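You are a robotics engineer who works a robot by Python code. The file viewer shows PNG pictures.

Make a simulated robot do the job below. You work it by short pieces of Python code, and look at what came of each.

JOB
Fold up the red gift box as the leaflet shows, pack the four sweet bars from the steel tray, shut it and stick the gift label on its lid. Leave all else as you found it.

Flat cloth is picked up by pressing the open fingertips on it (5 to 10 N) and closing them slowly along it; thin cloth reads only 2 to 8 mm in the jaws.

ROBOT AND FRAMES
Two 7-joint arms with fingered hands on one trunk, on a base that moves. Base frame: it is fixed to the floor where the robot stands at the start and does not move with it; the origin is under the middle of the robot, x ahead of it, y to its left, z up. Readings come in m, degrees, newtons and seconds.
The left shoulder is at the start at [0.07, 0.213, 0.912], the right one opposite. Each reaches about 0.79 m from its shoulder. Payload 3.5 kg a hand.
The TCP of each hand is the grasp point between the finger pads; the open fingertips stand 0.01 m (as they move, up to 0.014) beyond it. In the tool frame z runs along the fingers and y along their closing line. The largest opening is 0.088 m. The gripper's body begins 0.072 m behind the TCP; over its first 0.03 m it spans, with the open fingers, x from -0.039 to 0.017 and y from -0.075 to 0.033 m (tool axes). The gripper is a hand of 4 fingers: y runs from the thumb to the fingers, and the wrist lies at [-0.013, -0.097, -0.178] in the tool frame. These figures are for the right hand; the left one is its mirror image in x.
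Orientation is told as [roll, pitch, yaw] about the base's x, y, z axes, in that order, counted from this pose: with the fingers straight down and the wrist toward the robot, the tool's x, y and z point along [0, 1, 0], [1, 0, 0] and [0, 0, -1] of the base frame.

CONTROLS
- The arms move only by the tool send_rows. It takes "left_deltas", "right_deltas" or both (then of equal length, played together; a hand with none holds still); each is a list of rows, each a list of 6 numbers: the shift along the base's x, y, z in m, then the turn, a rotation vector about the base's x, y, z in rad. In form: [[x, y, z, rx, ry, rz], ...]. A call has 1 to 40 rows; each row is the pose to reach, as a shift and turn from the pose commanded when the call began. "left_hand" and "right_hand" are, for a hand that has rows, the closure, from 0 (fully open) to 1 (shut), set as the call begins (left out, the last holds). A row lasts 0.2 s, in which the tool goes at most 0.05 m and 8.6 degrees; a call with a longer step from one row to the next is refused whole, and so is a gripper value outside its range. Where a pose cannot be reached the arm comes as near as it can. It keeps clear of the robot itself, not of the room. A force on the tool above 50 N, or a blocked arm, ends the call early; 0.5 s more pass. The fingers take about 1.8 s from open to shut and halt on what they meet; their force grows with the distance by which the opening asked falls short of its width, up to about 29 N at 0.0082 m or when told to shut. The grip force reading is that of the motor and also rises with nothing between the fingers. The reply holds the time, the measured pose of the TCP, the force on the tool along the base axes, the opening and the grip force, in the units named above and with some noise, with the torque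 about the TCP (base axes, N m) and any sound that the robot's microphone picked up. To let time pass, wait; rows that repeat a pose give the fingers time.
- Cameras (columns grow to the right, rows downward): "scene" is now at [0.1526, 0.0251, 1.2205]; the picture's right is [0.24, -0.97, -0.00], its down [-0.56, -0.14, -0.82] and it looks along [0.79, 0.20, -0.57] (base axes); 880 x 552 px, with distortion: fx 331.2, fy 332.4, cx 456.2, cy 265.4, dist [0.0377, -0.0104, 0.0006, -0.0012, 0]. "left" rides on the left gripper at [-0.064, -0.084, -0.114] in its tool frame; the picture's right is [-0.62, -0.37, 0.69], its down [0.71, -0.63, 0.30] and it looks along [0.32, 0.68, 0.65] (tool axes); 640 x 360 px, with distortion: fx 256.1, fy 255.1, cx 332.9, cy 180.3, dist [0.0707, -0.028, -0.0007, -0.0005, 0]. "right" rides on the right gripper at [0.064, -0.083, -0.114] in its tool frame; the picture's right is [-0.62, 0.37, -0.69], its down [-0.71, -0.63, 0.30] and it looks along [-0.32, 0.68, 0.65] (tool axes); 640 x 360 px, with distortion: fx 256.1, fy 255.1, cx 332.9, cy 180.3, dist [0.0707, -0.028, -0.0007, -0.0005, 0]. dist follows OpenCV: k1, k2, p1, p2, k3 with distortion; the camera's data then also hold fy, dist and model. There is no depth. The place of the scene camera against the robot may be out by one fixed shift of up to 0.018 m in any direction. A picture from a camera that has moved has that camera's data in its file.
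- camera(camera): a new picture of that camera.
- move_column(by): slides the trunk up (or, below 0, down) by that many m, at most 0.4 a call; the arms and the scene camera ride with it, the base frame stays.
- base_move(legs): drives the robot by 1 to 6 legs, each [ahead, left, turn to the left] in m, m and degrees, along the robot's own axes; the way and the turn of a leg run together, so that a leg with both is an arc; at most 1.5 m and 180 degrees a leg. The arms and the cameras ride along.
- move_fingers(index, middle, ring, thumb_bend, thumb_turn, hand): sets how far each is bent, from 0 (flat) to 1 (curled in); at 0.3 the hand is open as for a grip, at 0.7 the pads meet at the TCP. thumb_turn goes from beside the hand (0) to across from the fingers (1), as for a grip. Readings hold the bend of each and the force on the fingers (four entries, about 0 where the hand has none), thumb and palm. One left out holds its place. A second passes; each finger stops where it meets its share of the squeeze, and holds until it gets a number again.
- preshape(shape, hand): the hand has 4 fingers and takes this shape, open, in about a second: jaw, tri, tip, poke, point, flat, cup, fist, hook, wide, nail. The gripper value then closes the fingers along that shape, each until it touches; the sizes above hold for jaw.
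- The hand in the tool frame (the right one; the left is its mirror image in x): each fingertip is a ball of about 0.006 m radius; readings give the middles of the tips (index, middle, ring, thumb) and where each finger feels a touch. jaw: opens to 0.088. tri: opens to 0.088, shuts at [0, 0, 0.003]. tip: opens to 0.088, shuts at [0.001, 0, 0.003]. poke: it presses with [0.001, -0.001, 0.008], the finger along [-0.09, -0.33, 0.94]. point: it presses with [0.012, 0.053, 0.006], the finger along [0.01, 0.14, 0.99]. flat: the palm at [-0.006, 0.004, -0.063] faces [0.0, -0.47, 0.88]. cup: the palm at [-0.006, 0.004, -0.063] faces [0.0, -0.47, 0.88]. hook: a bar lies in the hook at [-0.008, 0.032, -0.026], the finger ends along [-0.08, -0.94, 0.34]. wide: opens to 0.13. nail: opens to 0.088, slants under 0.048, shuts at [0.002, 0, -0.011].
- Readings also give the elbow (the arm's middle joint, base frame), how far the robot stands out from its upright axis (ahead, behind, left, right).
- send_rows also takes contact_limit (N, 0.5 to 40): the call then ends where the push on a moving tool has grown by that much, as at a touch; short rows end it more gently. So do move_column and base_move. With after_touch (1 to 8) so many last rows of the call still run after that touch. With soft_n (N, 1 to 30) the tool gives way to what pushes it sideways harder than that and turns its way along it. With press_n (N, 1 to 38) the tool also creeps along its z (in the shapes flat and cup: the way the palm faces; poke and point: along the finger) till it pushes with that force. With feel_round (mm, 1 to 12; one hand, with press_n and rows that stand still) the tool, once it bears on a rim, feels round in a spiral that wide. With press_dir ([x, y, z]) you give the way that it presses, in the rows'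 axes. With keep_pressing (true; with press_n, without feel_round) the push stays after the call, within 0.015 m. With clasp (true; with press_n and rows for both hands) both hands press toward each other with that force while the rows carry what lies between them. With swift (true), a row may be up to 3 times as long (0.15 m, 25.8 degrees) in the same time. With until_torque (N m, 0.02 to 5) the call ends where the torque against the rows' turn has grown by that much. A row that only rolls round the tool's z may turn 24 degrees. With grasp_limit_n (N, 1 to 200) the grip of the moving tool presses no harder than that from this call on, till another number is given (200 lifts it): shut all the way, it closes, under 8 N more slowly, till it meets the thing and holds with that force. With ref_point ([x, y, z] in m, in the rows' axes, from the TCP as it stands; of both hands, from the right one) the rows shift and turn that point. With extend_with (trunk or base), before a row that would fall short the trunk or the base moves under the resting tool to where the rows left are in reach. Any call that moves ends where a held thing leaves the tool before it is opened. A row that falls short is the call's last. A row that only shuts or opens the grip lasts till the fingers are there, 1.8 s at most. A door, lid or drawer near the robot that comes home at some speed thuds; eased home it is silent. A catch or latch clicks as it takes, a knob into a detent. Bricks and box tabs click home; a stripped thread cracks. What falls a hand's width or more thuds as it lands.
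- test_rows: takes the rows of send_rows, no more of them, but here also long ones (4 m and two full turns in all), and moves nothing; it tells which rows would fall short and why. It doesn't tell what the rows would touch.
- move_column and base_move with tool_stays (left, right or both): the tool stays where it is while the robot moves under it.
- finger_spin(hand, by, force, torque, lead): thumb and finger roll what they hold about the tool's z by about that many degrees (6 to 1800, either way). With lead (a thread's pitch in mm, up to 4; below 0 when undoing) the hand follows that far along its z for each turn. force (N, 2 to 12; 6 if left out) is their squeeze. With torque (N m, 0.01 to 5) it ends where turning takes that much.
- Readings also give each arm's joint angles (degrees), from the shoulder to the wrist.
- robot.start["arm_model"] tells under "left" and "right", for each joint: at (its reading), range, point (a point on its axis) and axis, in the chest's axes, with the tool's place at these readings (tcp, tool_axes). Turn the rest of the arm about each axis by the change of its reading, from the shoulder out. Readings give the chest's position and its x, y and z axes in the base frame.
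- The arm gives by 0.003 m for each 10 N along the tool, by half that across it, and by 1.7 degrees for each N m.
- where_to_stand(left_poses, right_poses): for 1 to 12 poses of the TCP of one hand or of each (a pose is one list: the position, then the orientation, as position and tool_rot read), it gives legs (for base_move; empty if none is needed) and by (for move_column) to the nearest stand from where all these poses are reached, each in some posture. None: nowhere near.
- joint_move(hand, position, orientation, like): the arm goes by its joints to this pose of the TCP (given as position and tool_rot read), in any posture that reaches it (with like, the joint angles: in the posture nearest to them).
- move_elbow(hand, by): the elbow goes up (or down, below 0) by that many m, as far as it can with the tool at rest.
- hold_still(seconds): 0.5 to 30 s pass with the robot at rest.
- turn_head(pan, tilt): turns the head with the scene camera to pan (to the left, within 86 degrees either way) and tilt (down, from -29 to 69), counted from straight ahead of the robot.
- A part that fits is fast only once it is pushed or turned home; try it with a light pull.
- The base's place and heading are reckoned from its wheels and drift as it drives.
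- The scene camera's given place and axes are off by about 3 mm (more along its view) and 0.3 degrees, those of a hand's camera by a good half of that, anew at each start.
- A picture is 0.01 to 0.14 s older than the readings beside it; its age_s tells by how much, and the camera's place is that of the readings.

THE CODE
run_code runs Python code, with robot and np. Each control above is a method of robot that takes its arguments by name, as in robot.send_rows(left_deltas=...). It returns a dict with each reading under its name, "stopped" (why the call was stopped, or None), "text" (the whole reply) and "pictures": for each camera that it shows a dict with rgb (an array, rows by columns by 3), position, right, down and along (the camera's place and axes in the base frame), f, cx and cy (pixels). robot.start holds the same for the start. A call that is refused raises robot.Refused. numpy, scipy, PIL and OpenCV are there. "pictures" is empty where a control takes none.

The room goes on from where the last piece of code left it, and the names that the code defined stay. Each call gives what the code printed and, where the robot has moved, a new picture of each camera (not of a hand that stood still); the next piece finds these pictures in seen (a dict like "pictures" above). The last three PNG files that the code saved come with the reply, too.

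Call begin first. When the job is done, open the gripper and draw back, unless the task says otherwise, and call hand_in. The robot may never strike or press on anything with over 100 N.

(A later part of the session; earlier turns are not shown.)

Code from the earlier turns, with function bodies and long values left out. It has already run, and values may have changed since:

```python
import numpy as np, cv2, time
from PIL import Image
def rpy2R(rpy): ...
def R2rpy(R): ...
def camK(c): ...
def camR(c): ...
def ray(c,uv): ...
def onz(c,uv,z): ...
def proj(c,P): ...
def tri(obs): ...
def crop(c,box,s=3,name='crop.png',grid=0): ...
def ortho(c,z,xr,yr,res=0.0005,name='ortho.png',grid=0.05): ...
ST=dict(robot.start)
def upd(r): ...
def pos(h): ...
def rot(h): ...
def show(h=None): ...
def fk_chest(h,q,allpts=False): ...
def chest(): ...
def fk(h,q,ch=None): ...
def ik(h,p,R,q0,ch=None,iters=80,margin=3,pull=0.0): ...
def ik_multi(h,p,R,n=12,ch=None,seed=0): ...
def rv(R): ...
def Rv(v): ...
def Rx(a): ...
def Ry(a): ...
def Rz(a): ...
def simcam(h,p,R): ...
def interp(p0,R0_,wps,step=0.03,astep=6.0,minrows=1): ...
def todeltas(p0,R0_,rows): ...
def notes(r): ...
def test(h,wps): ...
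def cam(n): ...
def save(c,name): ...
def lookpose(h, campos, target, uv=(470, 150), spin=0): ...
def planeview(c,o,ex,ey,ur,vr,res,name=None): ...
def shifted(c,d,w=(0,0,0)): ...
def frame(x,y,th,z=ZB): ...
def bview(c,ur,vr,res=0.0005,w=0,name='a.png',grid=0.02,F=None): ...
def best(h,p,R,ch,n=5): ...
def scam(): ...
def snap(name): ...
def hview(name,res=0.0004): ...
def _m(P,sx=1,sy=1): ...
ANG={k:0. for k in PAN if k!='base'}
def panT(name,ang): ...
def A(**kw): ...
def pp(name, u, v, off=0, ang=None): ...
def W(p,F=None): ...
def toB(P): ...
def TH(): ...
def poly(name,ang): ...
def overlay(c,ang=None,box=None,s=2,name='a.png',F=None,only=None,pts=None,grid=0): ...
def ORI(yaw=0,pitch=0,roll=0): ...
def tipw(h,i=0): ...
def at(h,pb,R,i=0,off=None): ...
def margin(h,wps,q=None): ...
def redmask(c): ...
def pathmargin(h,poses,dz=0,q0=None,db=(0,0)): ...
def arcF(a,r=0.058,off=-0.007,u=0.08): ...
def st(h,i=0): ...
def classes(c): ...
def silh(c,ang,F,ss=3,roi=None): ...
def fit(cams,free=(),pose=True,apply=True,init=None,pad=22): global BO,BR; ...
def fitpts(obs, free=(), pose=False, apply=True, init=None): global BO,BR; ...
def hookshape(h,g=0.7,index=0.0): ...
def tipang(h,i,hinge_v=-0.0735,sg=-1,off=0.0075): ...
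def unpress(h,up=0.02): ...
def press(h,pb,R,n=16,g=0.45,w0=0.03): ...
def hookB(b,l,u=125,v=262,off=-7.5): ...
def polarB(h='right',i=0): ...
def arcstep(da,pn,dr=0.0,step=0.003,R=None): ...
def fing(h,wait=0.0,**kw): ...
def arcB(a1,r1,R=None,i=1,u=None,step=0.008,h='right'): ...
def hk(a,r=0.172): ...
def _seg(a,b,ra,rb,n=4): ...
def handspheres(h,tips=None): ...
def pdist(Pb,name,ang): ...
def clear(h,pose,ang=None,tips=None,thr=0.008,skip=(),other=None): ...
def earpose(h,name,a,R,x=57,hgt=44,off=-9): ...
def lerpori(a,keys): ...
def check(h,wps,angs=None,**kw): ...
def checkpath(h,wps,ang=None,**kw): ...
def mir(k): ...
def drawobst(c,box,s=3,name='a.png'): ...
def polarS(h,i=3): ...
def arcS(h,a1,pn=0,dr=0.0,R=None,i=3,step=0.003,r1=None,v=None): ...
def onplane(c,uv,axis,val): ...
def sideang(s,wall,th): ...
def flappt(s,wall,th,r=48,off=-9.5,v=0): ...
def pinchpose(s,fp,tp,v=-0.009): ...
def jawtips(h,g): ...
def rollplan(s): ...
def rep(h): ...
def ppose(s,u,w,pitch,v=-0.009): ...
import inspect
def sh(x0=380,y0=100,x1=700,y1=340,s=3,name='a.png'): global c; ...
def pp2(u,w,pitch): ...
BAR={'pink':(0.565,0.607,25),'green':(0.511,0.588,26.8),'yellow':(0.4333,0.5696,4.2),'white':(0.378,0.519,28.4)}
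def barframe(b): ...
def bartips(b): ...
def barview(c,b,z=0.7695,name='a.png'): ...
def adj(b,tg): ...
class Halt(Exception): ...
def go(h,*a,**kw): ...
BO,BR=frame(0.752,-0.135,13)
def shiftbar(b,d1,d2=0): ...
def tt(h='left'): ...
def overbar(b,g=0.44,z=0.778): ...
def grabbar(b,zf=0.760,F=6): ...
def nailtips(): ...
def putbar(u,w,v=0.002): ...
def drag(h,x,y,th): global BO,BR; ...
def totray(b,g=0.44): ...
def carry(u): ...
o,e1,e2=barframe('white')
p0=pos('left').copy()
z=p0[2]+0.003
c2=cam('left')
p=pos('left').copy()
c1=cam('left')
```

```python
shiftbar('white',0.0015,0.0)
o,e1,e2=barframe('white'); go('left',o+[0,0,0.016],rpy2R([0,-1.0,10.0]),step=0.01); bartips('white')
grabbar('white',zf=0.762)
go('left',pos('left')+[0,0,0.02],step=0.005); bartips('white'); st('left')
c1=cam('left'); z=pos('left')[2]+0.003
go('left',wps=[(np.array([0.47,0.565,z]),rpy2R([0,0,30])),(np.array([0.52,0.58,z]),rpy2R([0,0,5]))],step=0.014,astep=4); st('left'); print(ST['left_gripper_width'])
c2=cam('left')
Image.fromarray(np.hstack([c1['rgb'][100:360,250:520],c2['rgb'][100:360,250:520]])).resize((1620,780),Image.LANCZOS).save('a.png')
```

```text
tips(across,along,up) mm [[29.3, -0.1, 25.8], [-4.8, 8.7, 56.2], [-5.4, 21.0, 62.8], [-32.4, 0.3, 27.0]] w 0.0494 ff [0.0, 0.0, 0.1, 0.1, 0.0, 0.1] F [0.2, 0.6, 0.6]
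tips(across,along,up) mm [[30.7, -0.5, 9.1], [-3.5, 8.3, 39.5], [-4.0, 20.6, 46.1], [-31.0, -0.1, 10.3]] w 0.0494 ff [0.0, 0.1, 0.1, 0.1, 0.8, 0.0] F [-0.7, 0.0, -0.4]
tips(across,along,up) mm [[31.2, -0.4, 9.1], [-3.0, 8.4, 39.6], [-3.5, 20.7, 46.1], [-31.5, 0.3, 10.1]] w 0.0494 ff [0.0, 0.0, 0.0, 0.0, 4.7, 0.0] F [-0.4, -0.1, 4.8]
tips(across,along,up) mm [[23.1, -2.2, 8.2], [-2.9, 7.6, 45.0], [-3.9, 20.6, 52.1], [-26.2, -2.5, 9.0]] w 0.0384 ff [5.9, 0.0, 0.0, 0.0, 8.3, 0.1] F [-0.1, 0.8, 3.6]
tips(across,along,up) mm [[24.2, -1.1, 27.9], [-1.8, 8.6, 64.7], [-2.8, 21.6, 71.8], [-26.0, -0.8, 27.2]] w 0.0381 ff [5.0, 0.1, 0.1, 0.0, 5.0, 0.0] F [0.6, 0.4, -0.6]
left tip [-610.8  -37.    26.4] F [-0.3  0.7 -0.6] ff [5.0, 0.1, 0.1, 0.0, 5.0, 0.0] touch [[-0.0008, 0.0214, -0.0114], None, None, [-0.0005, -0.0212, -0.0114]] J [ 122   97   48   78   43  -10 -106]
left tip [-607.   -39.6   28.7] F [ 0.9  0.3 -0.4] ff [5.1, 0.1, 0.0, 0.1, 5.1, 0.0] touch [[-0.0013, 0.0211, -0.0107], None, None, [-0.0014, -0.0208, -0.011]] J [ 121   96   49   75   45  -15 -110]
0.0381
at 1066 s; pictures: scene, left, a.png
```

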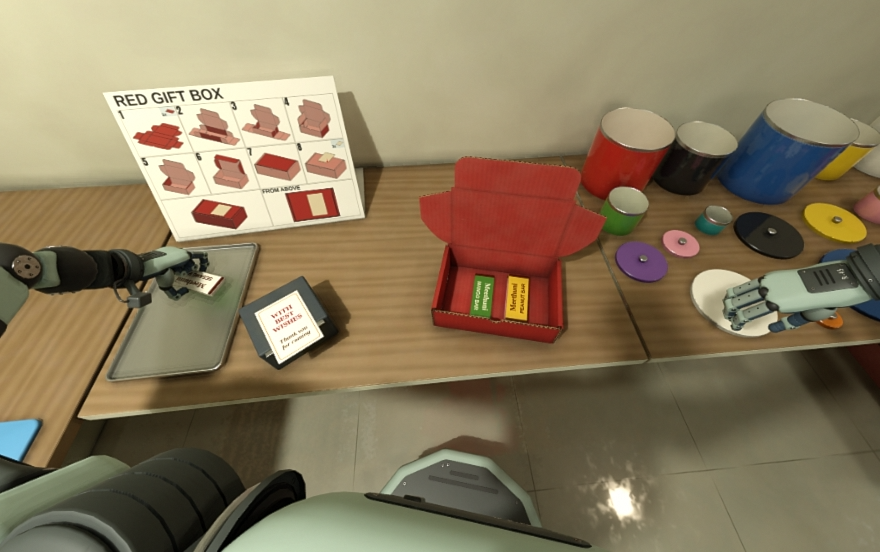

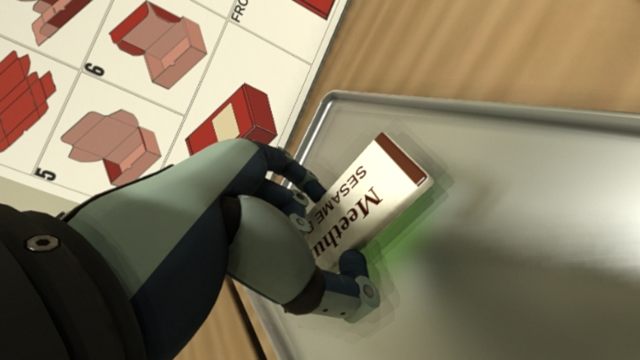

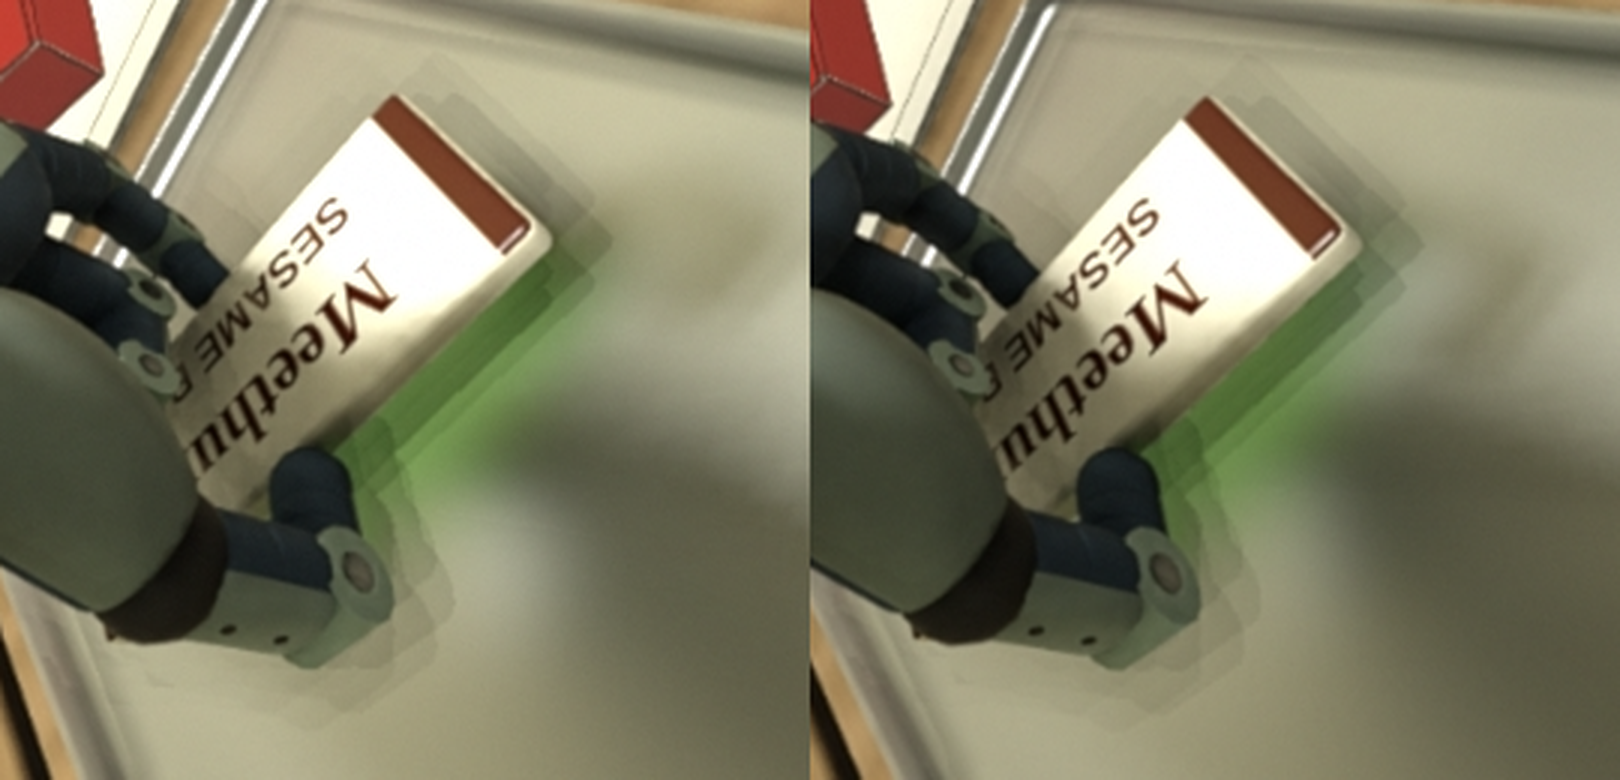

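```python
wps=carry(-0.029); go('left',wps=wps,step=0.016,astep=4); st('left')
putbar(-0.029,0.004,0.001)
go('left',W([-0.22,-0.06,0.15]))
c=scam(); fit([c],free=('lid',)); print(BO,TH(),ANG['lid']); sh(380,110,640,360,4)
```

```text
left tip [ -7.    1.4 105.5] F [0.3 0.4 0.3] ff [4.8, 0.1, 0.0, 0.1, 4.8, 0.1] touch [[-0.0012, 0.0205, -0.0108], None, None, [0.0001, -0.0216, -0.0108]] J [ 107   28   66   95   36  -24 -100]
left ["stopped in row 7 (left hand): the force on the tool changed by as much as was asked; the commanded pose now lies on the row's line, as far along as the tool got"]
left tip [-2.7 -0.  16. ] F [ 0.1 -0.1  0.7] ff [5.4, 0.1, 0.0, 0.1, 5.5, 0.1] touch [[-0.0012, 0.0208, -0.0108], None, None, [0.0008, -0.0213, -0.0111]] J [  96   26   62   91   29  -19 -106]
[-0.0265  0.0008  0.005 ]
left tip [ 3.1  1.1 15.1] F [-0.  -0.5 -0.1] ff [0.1, 0.1, 0.0, 0.0, 0.1, 0.0] touch None J [  96   26   62   91   29  -19 -106]
fit: shift(box mm) [0.2 0.2] turn -0.02 {'lid': np.float64(-5.4)} cost 572.4
[ 0.707  -0.0063  0.763 ] 11.741700349775595 -5.413859018595794
at 1088 s; pictures: scene, left, a.png
```

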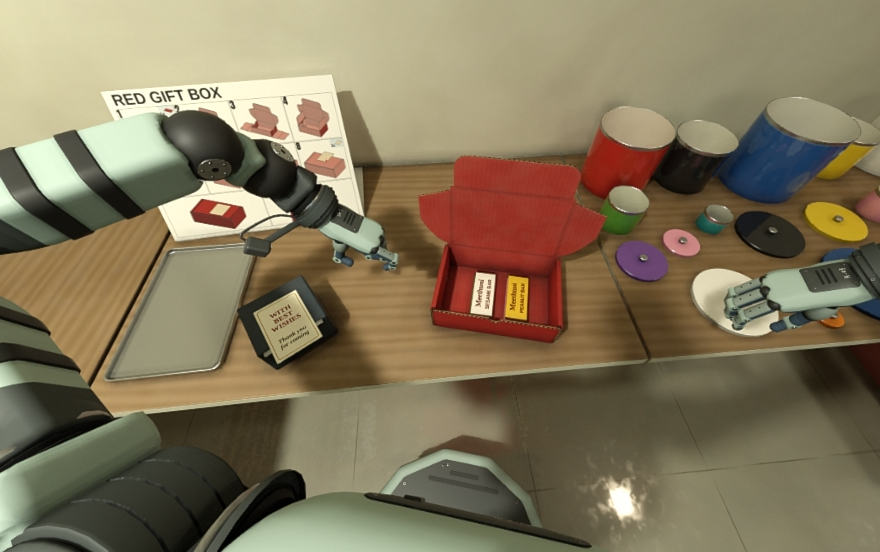

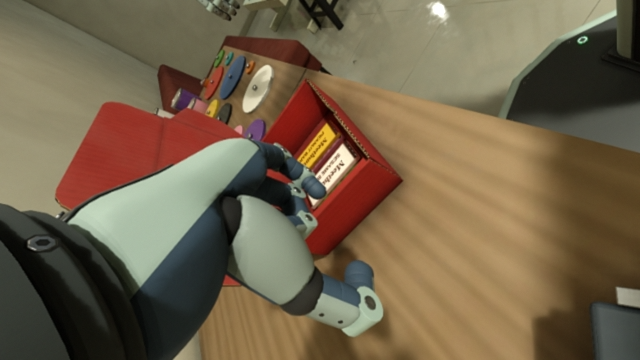

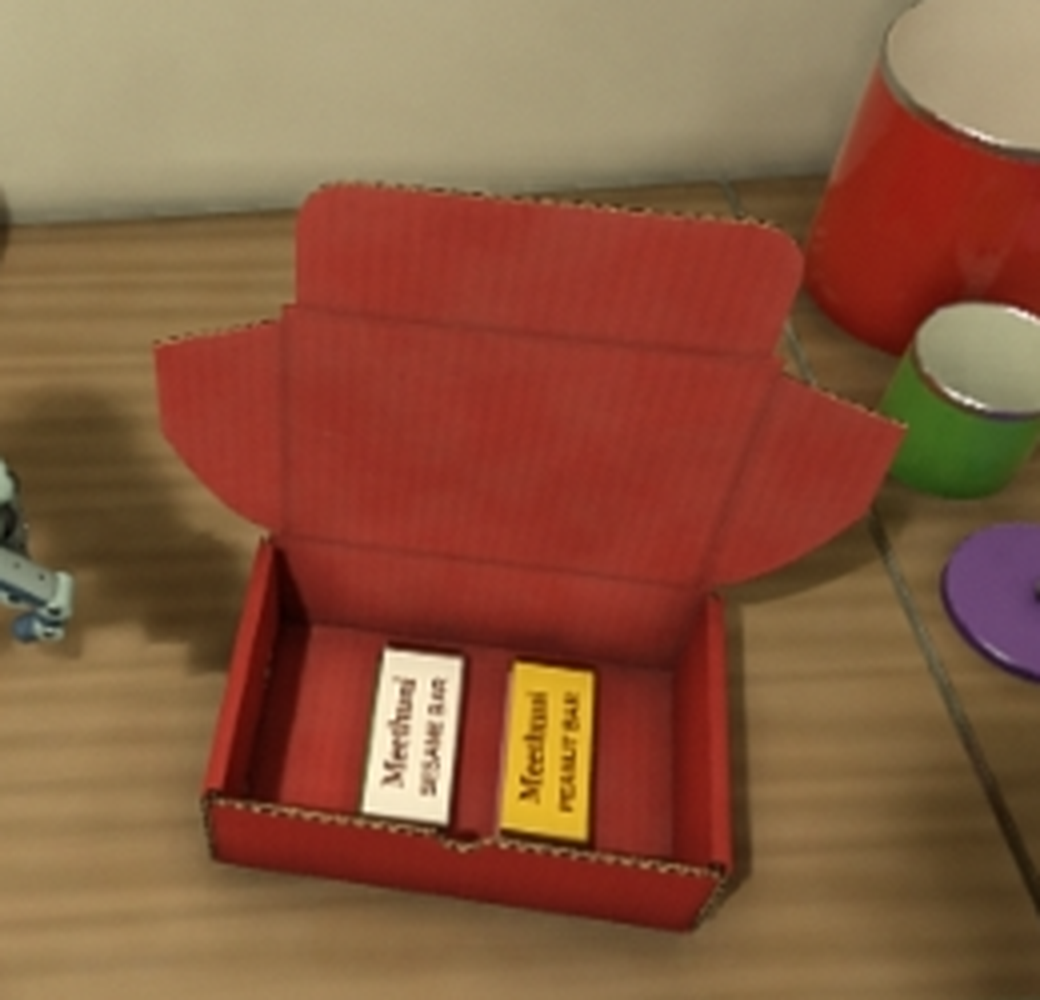

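```python
from scipy.optimize import least_squares
print(np.round(toB(pp('lid',90,285,0,ANG))*1000,1) if np.linalg.norm(pp('lid',90,285,0,ANG))>0.6 else ('boxframe',pp('lid',90,285,0,ANG)))
def ppB(*a,**k):
    q=pp(*a,**k); return toB(q) if np.linalg.norm(q)>0.6 else q
def forkpose(s,th,fi,tau):
    # th: thumb tip (box frame), fi: index tip target (v,w only)
    h='right' if s>0 else 'left'; t=np.radians(tau)
    def Rb(a):
        e=np.array([0,np.sin(a),np.cos(a)]); uu=np.array([-s,0,0.])
        y=np.cos(t)*e+np.sin(t)*uu; z=np.cos(t)*uu-np.sin(t)*e
        return np.column_stack([np.cross(y,z),y,z])
    def res(x):
        T=jawtips(h,x[1]); return (th+Rb(x[0])@(T[0]-T[3]))[1:]-fi[1:]
    d=fi-th; x=least_squares(res,[np.arctan2(d[1],d[2]),0.4]).x
    R=Rb(x[0]); T=jawtips(h,x[1])
    return (W(th-R@T[3]),BR@R),x[1],np.degrees(x[0])
def tuckplan(s,tau=30,uth=92,phis=(0,12,24,36,48,60,72,84,94,102),r=44,dn=17):
    pl=[]
    for j,ph in enumerate((None,)+tuple(phis)):
        ang=A(T=ph or 0); gap=8 if ph is None else 0
        th=ppB('lid',s*uth,285-dn,7.5+gap,ang); fi=ppB('T',0,285+r,-7.5-gap*1.5,ang)
        pl.append(forkpose(s,th,fi,tau)+(ang,))
    return pl
for tau in (25,35):
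    pl=tuckplan(1,tau)
    for P,g,a,ang in pl: print(tau,ang['T'],round(g,2),round(a),np.round(toB(P[0]),3),clear('right',P,ang,tips=jawtips('right',g),thr=0.006))
    print([ (round(m),np.round(q).astype(int).tolist()) for m,q in ik_multi('right',*pl[0][0])[:4]])
    print([ (round(m),np.round(q).astype(int).tolist()) for m,q in ik_multi('right',*pl[-1][0])[:4]])
print(ST['right_joint angles'])
```

```text
('boxframe', array([0.09  , 0.0856, 0.2109]))
25 0 0.25 39 [0.077 0.092 0.224] {'thumbtip-lid': 5.6, 'thumb-lid': 4.3, 'thumbtip-WR': 5.7, 'thumb-WR': 1.3}
25 0 0.34 23 [0.079 0.09  0.225] {'thumbtip-lid': -1.0, 'thumb-lid': -0.7, 'thumbtip-WR': -1.0, 'thumb-WR': -3.0, 'index-T': 0.1, 'indextip-T': -1.5}
25 12 0.36 15 [0.079 0.085 0.226] {'thumbtip-lid': -0.5, 'thumb-lid': -0.0, 'thumbtip-WR': -0.5, 'thumb-WR': -1.9, 'index-T': 0.7, 'indextip-T': -1.5}
25 24 0.38 6 [0.08  0.08  0.226] {'thumbtip-lid': -0.1, 'thumb-lid': 0.7, 'thumbtip-WR': -0.1, 'thumb-WR': -1.1, 'index-T': 1.4, 'indextip-T': -1.5}
25 36 0.4 -2 [0.08  0.075 0.225] {'thumbtip-lid': 0.3, 'thumb-lid': 1.3, 'thumbtip-WR': 0.3, 'thumb-WR': -0.5, 'index-T': 2.0, 'indextip-T': -1.5}
25 48 0.43 -11 [0.081 0.071 0.223] {'thumbtip-lid': 0.7, 'thumb-lid': 1.9, 'thumbtip-WR': 0.7, 'thumb-WR': -0.0, 'index-T': 2.8, 'indextip-T': -1.5}
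25 60 0.47 -20 [0.081 0.067 0.221] {'thumbtip-lid': 0.9, 'thumb-lid': 2.3, 'thumbtip-WR': 0.9, 'thumb-WR': 0.3, 'index-T': 3.4, 'indextip-T': -1.5}
25 72 0.51 -29 [0.082 0.064 0.217] {'thumbtip-lid': 0.9, 'thumb-lid': 2.7, 'thumbtip-WR': 0.9, 'thumb-WR': 0.3, 'index-T': 4.1, 'indextip-T': -1.5}
25 84 0.56 -39 [0.083 0.061 0.213] {'thumbtip-lid': 0.9, 'thumb-lid': 2.9, 'thumbtip-WR': 0.8, 'thumb-WR': 0.2, 'index-T': 4.6, 'indextip-T': -1.5}
25 94 0.6 -48 [0.084 0.06  0.21 ] {'thumbtip-lid': 0.7, 'thumb-lid': 3.0, 'thumbtip-WR': 0.6, 'thumb-WR': -0.1, 'index-T': 4.9, 'indextip-T': -1.5}
25 102 0.63 -56 [0.084 0.059 0.207] {'thumbtip-lid': 0.5, 'thumb-lid': 3.0, 'thumbtip-WR': 0.3, 'thumb-WR': -0.5, 'index-T': 5.2, 'indextip-T': -1.5}
[(55, [76, 40, 87, 64, -27, -60, -43]), (47, [72, 41, 100, 66, -5, -61, -58]), (44, [78, 38, 79, 61, -40, -58, -33]), (37, [69, 40, 110, 66, 10, -60, -69])]
[(37, [77, 44, 84, 70, -29, -75, -135]), (23, [75, 45, 92, 72, -10, -75, -149]), (11, [74, 35, 119, 54, 73, -73, 147]), (5, [77, 33, 73, 51, -79, -74, -93])]
35 0 0.15 39 [0.069 0.092 0.224] {'thumbtip-lid': 4.0, 'thumb-lid': 1.4, 'thumbtip-WR': 4.2, 'thumb-WR': 0.6, 'thumb-T': 5.3}
35 0 0.26 23 [0.071 0.09  0.225] {'thumbtip-lid': -1.9, 'thumb-lid': -2.8, 'thumbtip-WR': -1.7, 'thumb-WR': -3.8, 'index-T': 0.3, 'thumbtip-T': 4.5, 'indextip-T': -1.5, 'thumb-T': 2.9}
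35 12 0.27 15 [0.072 0.085 0.226] {'thumbtip-lid': -1.0, 'thumb-lid': -1.6, 'thumbtip-WR': -0.9, 'thumb-WR': -2.5, 'index-T': 1.0, 'thumbtip-T': 5.2, 'indextip-T': -1.5, 'thumb-T': 3.8}
35 24 0.29 6 [0.072 0.08  0.226] {'thumbtip-lid': -0.1, 'thumb-lid': -0.4, 'thumbtip-WR': -0.0, 'thumb-WR': -1.2, 'index-T': 1.7, 'thumbtip-T': 6.0, 'indextip-T': -1.5, 'thumb-T': 4.8}
35 36 0.32 -2 [0.073 0.075 0.225] {'thumbtip-lid': 0.7, 'thumb-lid': 0.9, 'thumbtip-WR': 0.8, 'thumb-WR': 0.0, 'index-T': 2.5, 'indextip-T': -1.5}
35 48 0.36 -11 [0.074 0.071 0.224] {'thumbtip-lid': 1.0, 'thumb-lid': 2.0, 'thumbtip-WR': 1.5, 'thumb-WR': 1.1, 'index-T': 3.3, 'indextip-T': -1.5}
35 60 0.4 -20 [0.075 0.067 0.221] {'thumbtip-lid': 1.0, 'thumb-lid': 3.1, 'thumbtip-WR': 2.0, 'thumb-WR': 2.0, 'index-T': 4.0, 'indextip-T': -1.5}
35 72 0.44 -29 [0.076 0.064 0.218] {'thumbtip-lid': 1.0, 'thumb-lid': 3.9, 'thumbtip-WR': 2.5, 'thumb-WR': 2.7, 'index-T': 4.7, 'indextip-T': -1.5}
35 84 0.5 -39 [0.077 0.061 0.214] {'thumbtip-lid': 1.0, 'thumb-lid': 4.6, 'thumbtip-WR': 2.8, 'thumb-WR': 3.1, 'index-T': 5.4, 'indextip-T': -1.5}
35 94 0.54 -48 [0.078 0.06  0.21 ] {'thumbtip-lid': 1.0, 'thumb-lid': 5.0, 'thumbtip-WR': 2.9, 'thumb-WR': 3.3, 'index-T': 5.7, 'indextip-T': -1.5}
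35 102 0.58 -56 [0.079 0.059 0.207] {'thumbtip-lid': 1.0, 'thumb-lid': 5.3, 'thumbtip-WR': 2.8, 'thumb-WR': 3.3, 'index-T': 5.9, 'indextip-T': -1.5}
[(48, [83, 35, 80, 57, -25, -67, -41]), (48, [83, 35, 80, 57, -25, -67, -41]), (46, [79, 36, 101, 58, 18, -67, -73]), (46, [79, 36, 101, 58, 19, -67, -74])]
[(32, [89, 49, 70, 83, -26, -59, -140]), (20, [81, 51, 86, 84, -6, -60, -152]), (10, [100, 36, 34, 71, -74, -47, -111]), (7, [60, 40, 140, 75, 64, -51, 165])]
[146.1, 63.0, 33.0, 91.5, 69.5, -53.9, -153.3]
at 1088 s; pictures: none, as the robot has not moved
```

```python
upd(robot.preshape(shape='jaw',hand='left'))
go('left',W([-0.028,-0.035,0.12]),ORI(-90,0),left_hand=0.38,grasp_limit_n=200); 
go('left',W([-0.028,-0.035,0.035]),step=0.012); rep('left')
go('left',W([-0.028,-0.035,0.011]),step=0.006); rep('left')
go('left',hold=5,press_n=15,keep_pressing=True); rep('left')
def tuckplan(s,tau=25,uth=88,phis=(0,12,24,36,48,60,72,84,94,102),r=44,dn=20):
    pl=[]
    for j,ph in enumerate((None,)+tuple(phis)):
        ang=A(T=ph or 0); gap=10 if ph is None else 0
        th=ppB('lid',s*uth,285-dn,7+gap,ang); fi=ppB('T',0,285+r,-9-gap*1.2,ang)
        pl.append(forkpose(s,th,fi,tau)+(ang,))
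    return pl
pl=tuckplan(1); P0=pl[0][0]; pre=(P0[0]+BR@[0.13,0,0.05],P0[1])
r=upd(robot.move_elbow(hand='right',by=-0.12)); print(ST['right_joint angles'],ST['right_elbow'])
print(checkpath('right',[pre,P0],tips=jawtips('right',0.25),thr=0.012)); test('right',[pre,P0])
```

```text
mid [  3.7 -27.3  30.8] thumb [-63.  -36.5  33.3] w 0.0534 ff [0.0, 0.0, 0.0, 0.1, 0.1, 0.0] F [ 0.2 -0.5 -0.3]
mid [  7.4 -26.7  13.8] thumb [-59.5 -34.9  14.5] w 0.0533 ff [0.1, 8.4, 0.0, 0.0, 0.0, 0.1] F [-2.4 -0.5  7.7]
mid [  6.7 -26.4  12.4] thumb [-60.3 -34.5  12. ] w 0.0533 ff [0.0, 14.0, 0.0, 0.0, 0.0, 0.1] F [-4.1 -2.  13.4]
[133.4, 67.1, 53.3, 88.4, 82.5, -47.9, -158.9] [0.4997, -0.5172, 1.1627]
({'indextip-T': 9.5, 'thumbtip-WR': 6.1, 'thumb-WR': 0.7, 'thumbtip-lid': 5.9, 'thumb-lid': 3.5, 'thumbtip-T': 11.1, 'thenar-WR': 7.5, 'thumb-T': 8.7}, [4, 5, 7, 11, 11, 5, 3, 4, 5, 3, -1, -1])
right hand would fall short: row 7, 8 (row 7: the arm would meet the robot's body; short by 0.016 m and 5.0 degrees; another posture of the arm reaches the last pose; with extend_with the robot looks for a place from which the rows are in reach)
right fingertips at the last pose, as now bent (base frame): [[0.819, -0.044, 1.004], [0.829, -0.043, 0.994], [0.841, -0.043, 0.987], [0.8, -0.07, 0.968]]
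at 1098 s; pictures: scene, left
```

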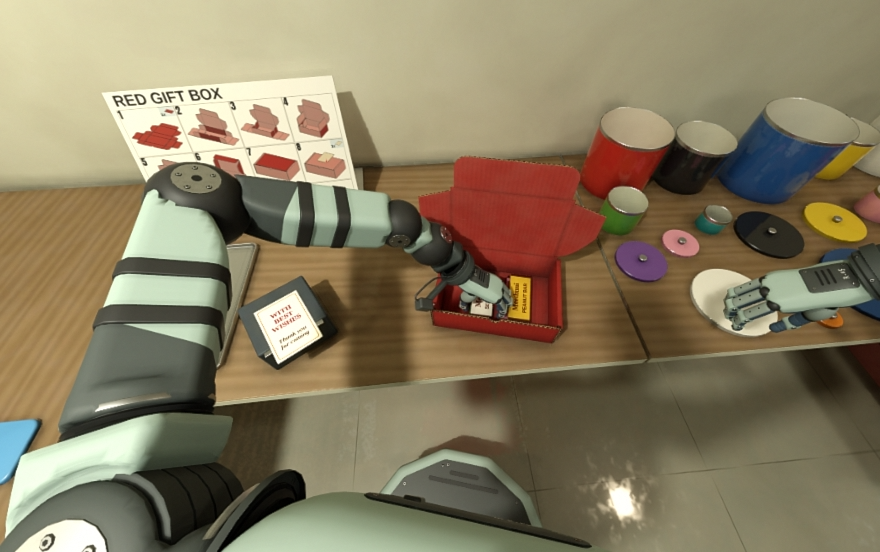

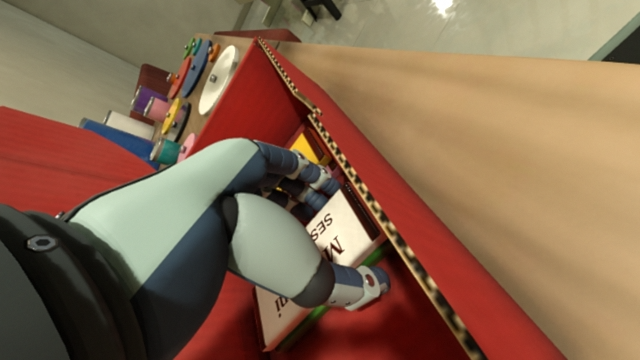

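```python
st('left',1)
go('left',pos('left')+[0,0,0.008],step=0.004)
go('left',W([-0.0305,-0.033,0.022]),left_hand=0.42,hold=4); rep('left')
go('left',W([-0.0305,-0.033,0.009]),step=0.002,contact_limit=4,hold=1); rep('left'); st('left',1)
```

```text
left tip [  7.6 -24.2   6.5] F [-0.7  0.  11.7] ff [3.8, 4.8, 0.1, 0.1, 2.5, 0.1] touch [[-0.0079, 0.0364, 0.0098], [0.0073, 0.0321, 0.0093], None, [-0.0044, -0.0378, 0.0097]] J [  99   28   60  100   27  -13 -103]
mid [  1.5 -23.3  17.7] thumb [-63.5 -32.6  18.3] w 0.0527 ff [0.0, 0.0, 0.0, 0.0, 0.0, 0.1] F [-0.  -0.2  0.7]
mid [  1.4 -23.7   5.8] thumb [-63.5 -32.9   6.4] w 0.0519 ff [1.6, 0.2, 0.0, 0.1, 0.0, 0.1] F [-0.5  0.6  2.2]
left tip [  1.4 -23.7   5.8] F [-0.5  0.6  2.2] ff [1.6, 0.2, 0.0, 0.1, 0.0, 0.1] touch [[-0.0093, 0.0334, 0.009], None, None, None] J [  99   28   60  100   27  -14 -103]
at 1103 s; pictures: scene, left
```

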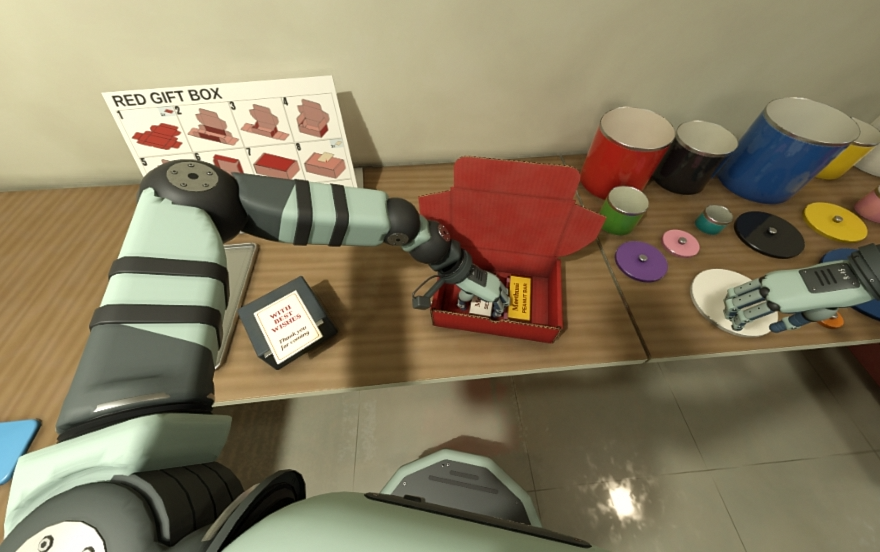

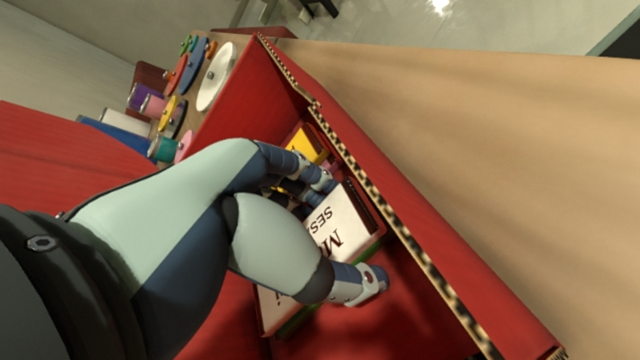

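```python
go('left',hold=5,press_n=15,keep_pressing=True); rep('left')
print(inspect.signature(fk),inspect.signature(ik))
q0=np.array(ST['right_joint angles']); 
pre0=(W([0.26,0.0,0.30]),P0[1])
sol=ik_multi('right',*pre0); print([(round(m),np.round(q).astype(int).tolist()) for m,q in sol[:4]])
q1=sol[0][1]
for t in np.linspace(0,1,8):
    o_=fk('right',q0+(q1-q0)*t); print(np.round(toB(o_[0]),3))
for wp in ([(W([0.26,-0.06,0.22]),ORI(90,-50))],[(W([0.26,-0.06,0.22]),ORI(45,-50))],[(W([0.26,-0.04,0.17]),ORI(30,0)),(W([0.26,-0.04,0.24]),ORI(50,-50))]):
    print(margin('right',wp+[pre0,pre,P0]))
```

```text
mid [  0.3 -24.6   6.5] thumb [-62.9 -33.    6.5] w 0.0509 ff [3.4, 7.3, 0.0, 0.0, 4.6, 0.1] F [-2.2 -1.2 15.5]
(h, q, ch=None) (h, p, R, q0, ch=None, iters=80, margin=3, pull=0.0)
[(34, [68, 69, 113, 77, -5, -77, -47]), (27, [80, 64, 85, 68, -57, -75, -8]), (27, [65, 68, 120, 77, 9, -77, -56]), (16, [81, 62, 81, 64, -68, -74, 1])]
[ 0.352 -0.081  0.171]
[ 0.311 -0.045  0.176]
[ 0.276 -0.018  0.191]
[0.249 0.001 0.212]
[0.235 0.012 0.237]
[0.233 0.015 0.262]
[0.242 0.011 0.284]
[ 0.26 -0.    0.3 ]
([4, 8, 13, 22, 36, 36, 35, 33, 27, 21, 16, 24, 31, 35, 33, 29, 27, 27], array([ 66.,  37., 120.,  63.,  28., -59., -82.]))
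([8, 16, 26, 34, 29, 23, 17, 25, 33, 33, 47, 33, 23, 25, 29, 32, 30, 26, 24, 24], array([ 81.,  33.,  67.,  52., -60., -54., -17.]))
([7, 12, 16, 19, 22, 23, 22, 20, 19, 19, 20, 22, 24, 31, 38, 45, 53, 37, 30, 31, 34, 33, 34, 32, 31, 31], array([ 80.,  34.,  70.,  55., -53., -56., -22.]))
at 1104 s; pictures: scene
```

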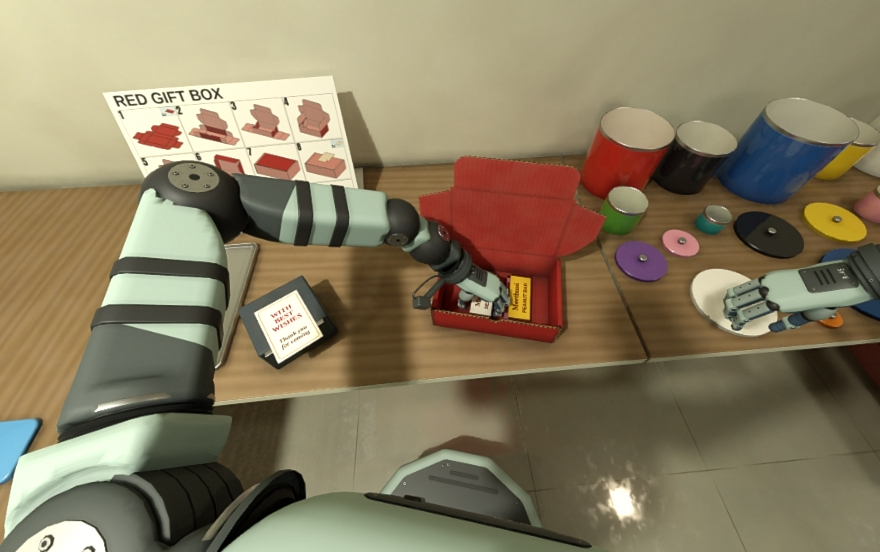

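```python
wp=[(W([0.26,-0.06,0.22]),ORI(90,-50)),pre0,pre]
test('right',wp+[P0])
go('right',wps=wp,right_hand=0.2,grasp_limit_n=200); print(ST['right_joint angles'])
c=scam(); cr=cam('right'); fit([c],free=('lid','T'),apply=False); fit([c,cr],free=('lid',))
overlay(cr,ANG,(0,0,640,360),2,'a.png'); overlay(c,ANG,(380,110,700,360),3,'b.png')
```

```text
every row is in reach
right fingertips at the last pose, as now bent (base frame): [[0.818, -0.044, 1.004], [0.828, -0.043, 0.995], [0.84, -0.043, 0.988], [0.799, -0.07, 0.968]]
[77.2, 47.8, 106.2, 54.0, 7.6, -78.5, -59.2]
fit: shift(box mm) [ 0.6 -0.8] turn 0.28 {'lid': np.float64(-7.1), 'T': np.float64(5.8)} cost 588.4
fit: shift(box mm) [-0.1  0.4] turn -0.09 {'lid': np.float64(-5.1)} cost 686.7
at 1110 s; pictures: scene, right, left, a.png, b.png
```

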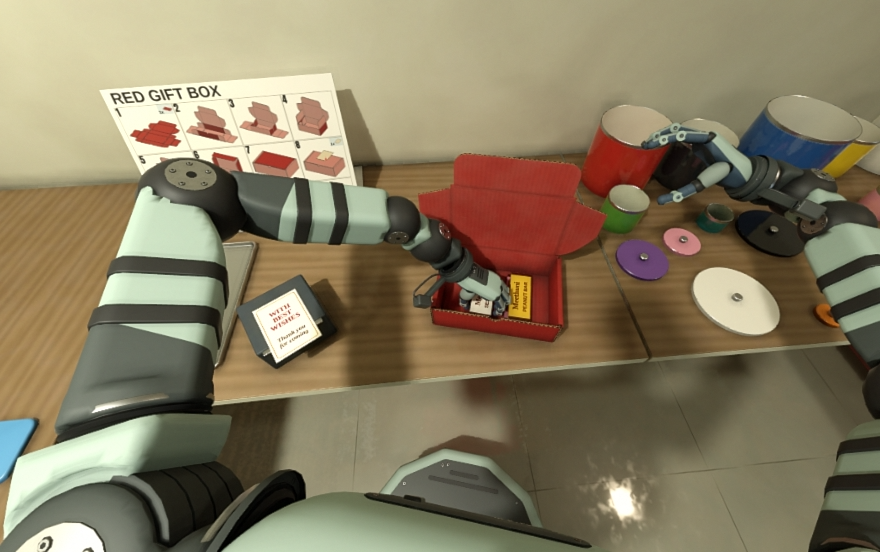

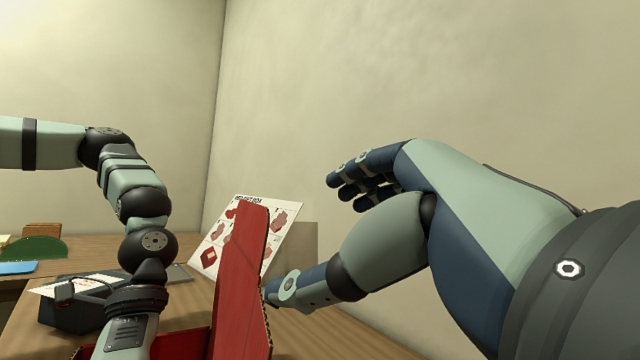

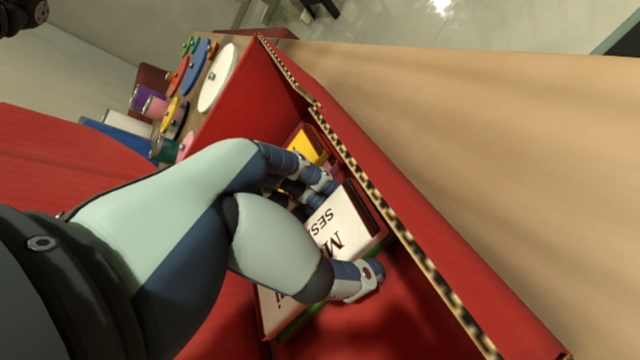

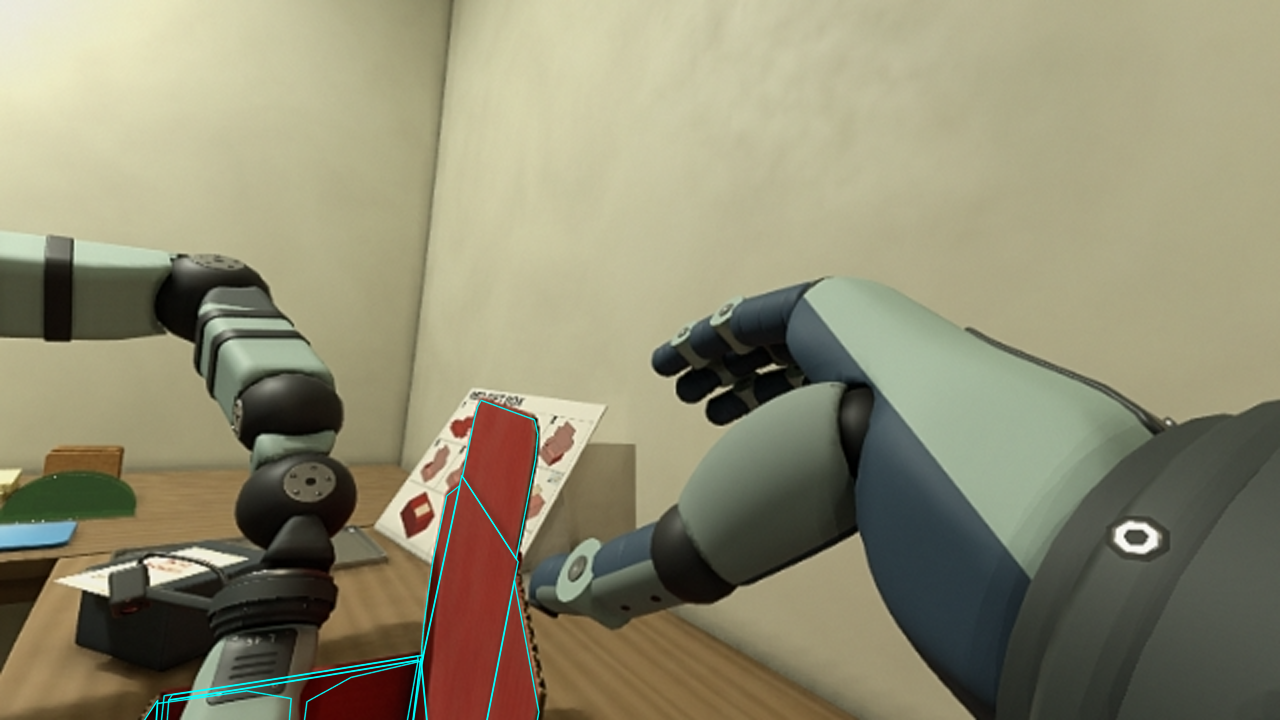

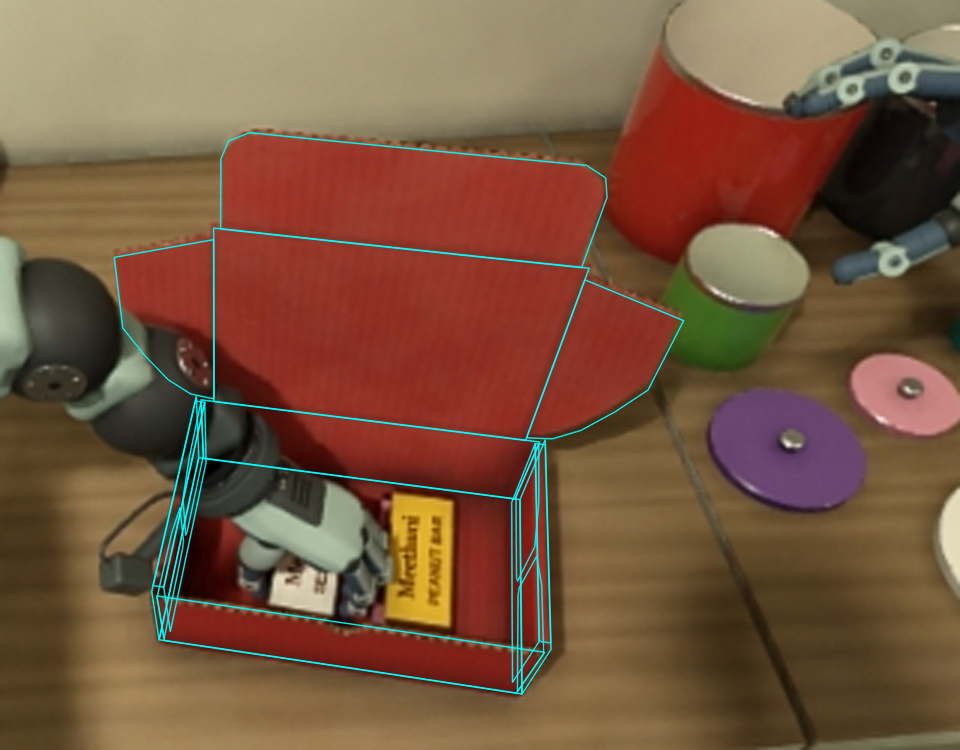

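```python
pl=tuckplan(1); P0=pl[0][0]
def rr(h='right'):
    print('idx',np.round(toB(tipw(h,0))*1000,1),'thumb',np.round(toB(tipw(h,3))*1000,1),'ff',ST[h+'_finger forces'],'F',np.round(np.array(ST[h+'_ft_force'])@BR,1))
go('right',wps=[(P0[0]+BR@[0.04,-0.004,0.02],P0[1]),(P0[0]+BR@[0,-0.003,0],P0[1])],step=0.008,right_hand=max(pl[0][1],0.1)); rr()
for j in (1,2,3):
    P,g,a,ang=pl[j]; go('right',wps=[P],step=0.002,astep=2.5,right_hand=g,hold=3); print(ang['T']); rr()
rep('left')
c=scam(); cr=cam('right'); overlay(cr,pl[3][3],(0,0,640,360),2,'a.png'); overlay(c,pl[3][3],(380,110,700,360),3,'b.png')
```

```text
idx [ 52.7 105.8 252.3] thumb [ 89.3  62.4 191.9] ff [0.0, 0.1, 0.0, 0.0, 0.0, 0.0] F [0.4 0.  0.2]
0
idx [ 57.   97.8 255.2] thumb [ 88.8  75.4 190.6] ff [0.7, 0.0, 0.0, 0.1, 1.4, 0.0] F [-0.8  0.6  0.2]
12
idx [ 55.5  89.5 256.4] thumb [ 86.2  75.5 190. ] ff [2.7, 0.0, 0.0, 0.0, 3.8, 0.0] F [ 0.9 -1.4 -0.2]
24
idx [ 59.3  79.2 256.2] thumb [ 87.1  72.7 195.8] ff [3.5, 0.1, 0.1, 0.1, 4.6, 0.1] F [-1.5 -1.4  0.9]
mid [  0.6 -24.9   5.9] thumb [-58.  -32.8   5.4] w 0.0461 ff [4.0, 4.7, 0.1, 0.1, 7.5, 0.0] F [ 0.7 -0.9 17.4]
at 1120 s; pictures: scene, right, a.png, b.png
```

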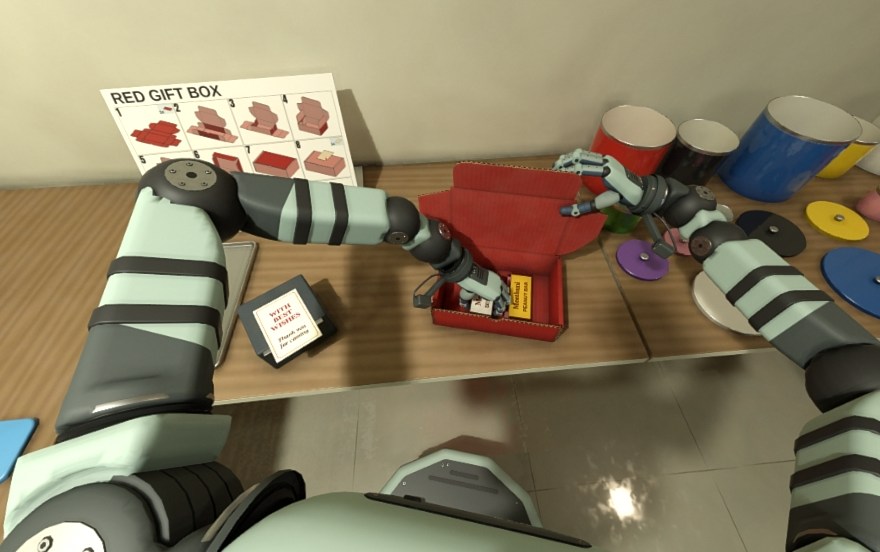

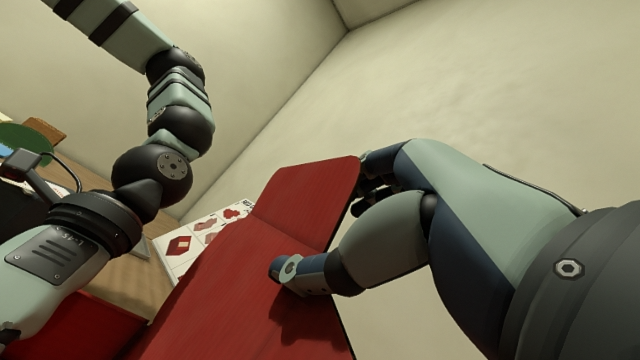

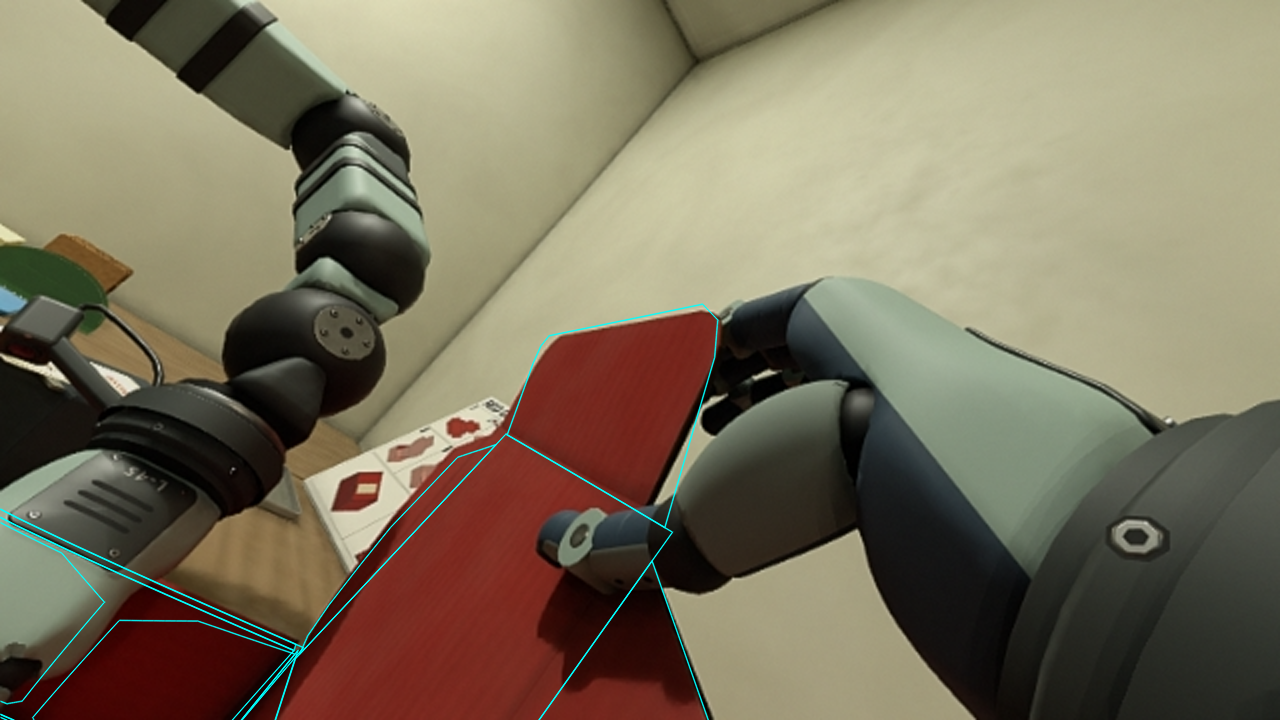

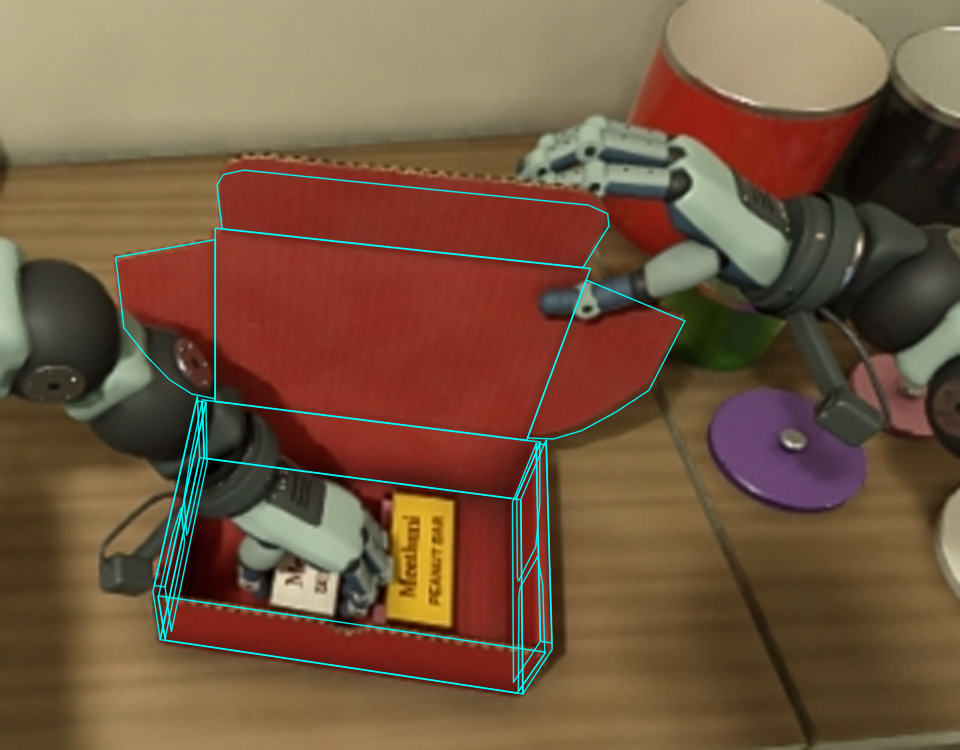

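```python
for j in (4,5,6,7):
    P,g,a,ang=pl[j]; go('right',wps=[P],step=0.002,astep=2.5,right_hand=g,hold=3); print(ang['T']); rr()
rep('left')
c=scam(); cr=cam('right'); fit([c,cr],free=('lid','T'),pose=False,apply=False,init={'T':65}); overlay(cr,pl[7][3],(0,0,640,360),2,'a.png'); overlay(c,pl[7][3],(380,110,700,360),3,'b.png')
```

```text
36
idx [ 56.8  68.2 254.2] thumb [ 86.6  73.2 192.8] ff [6.4, 0.1, 0.0, 0.1, 9.5, 0.0] F [-0.8 -3.4  4.2]
48
idx [ 58.2  62.7 249.5] thumb [ 84.3  69.5 197.5] ff [5.9, 0.0, 0.0, 0.1, 8.0, 0.0] F [-1.7 -1.9  5.2]
60
idx [ 59.3  54.  244.4] thumb [ 86.4  76.3 192.2] ff [5.5, 0.0, 0.0, 0.0, 8.8, 0.1] F [-2.4 -3.6  4.4]
72
idx [ 65.7  49.5 236.4] thumb [ 86.9  67.3 197.1] ff [5.5, 0.0, 0.0, 0.0, 7.5, 0.1] F [-1.1 -1.3  5.8]
mid [  0.7 -24.8   5.9] thumb [-57.9 -32.7   5.4] w 0.0462 ff [4.4, 4.9, 0.0, 0.1, 6.4, 0.0] F [ 0.8 -0.5 15.4]
fit: shift(box mm) [0. 0.] turn 0 {'lid': np.float64(-2.7), 'T': np.float64(59.6)} cost 818.1
at 1128 s; pictures: scene, right, a.png, b.png
```

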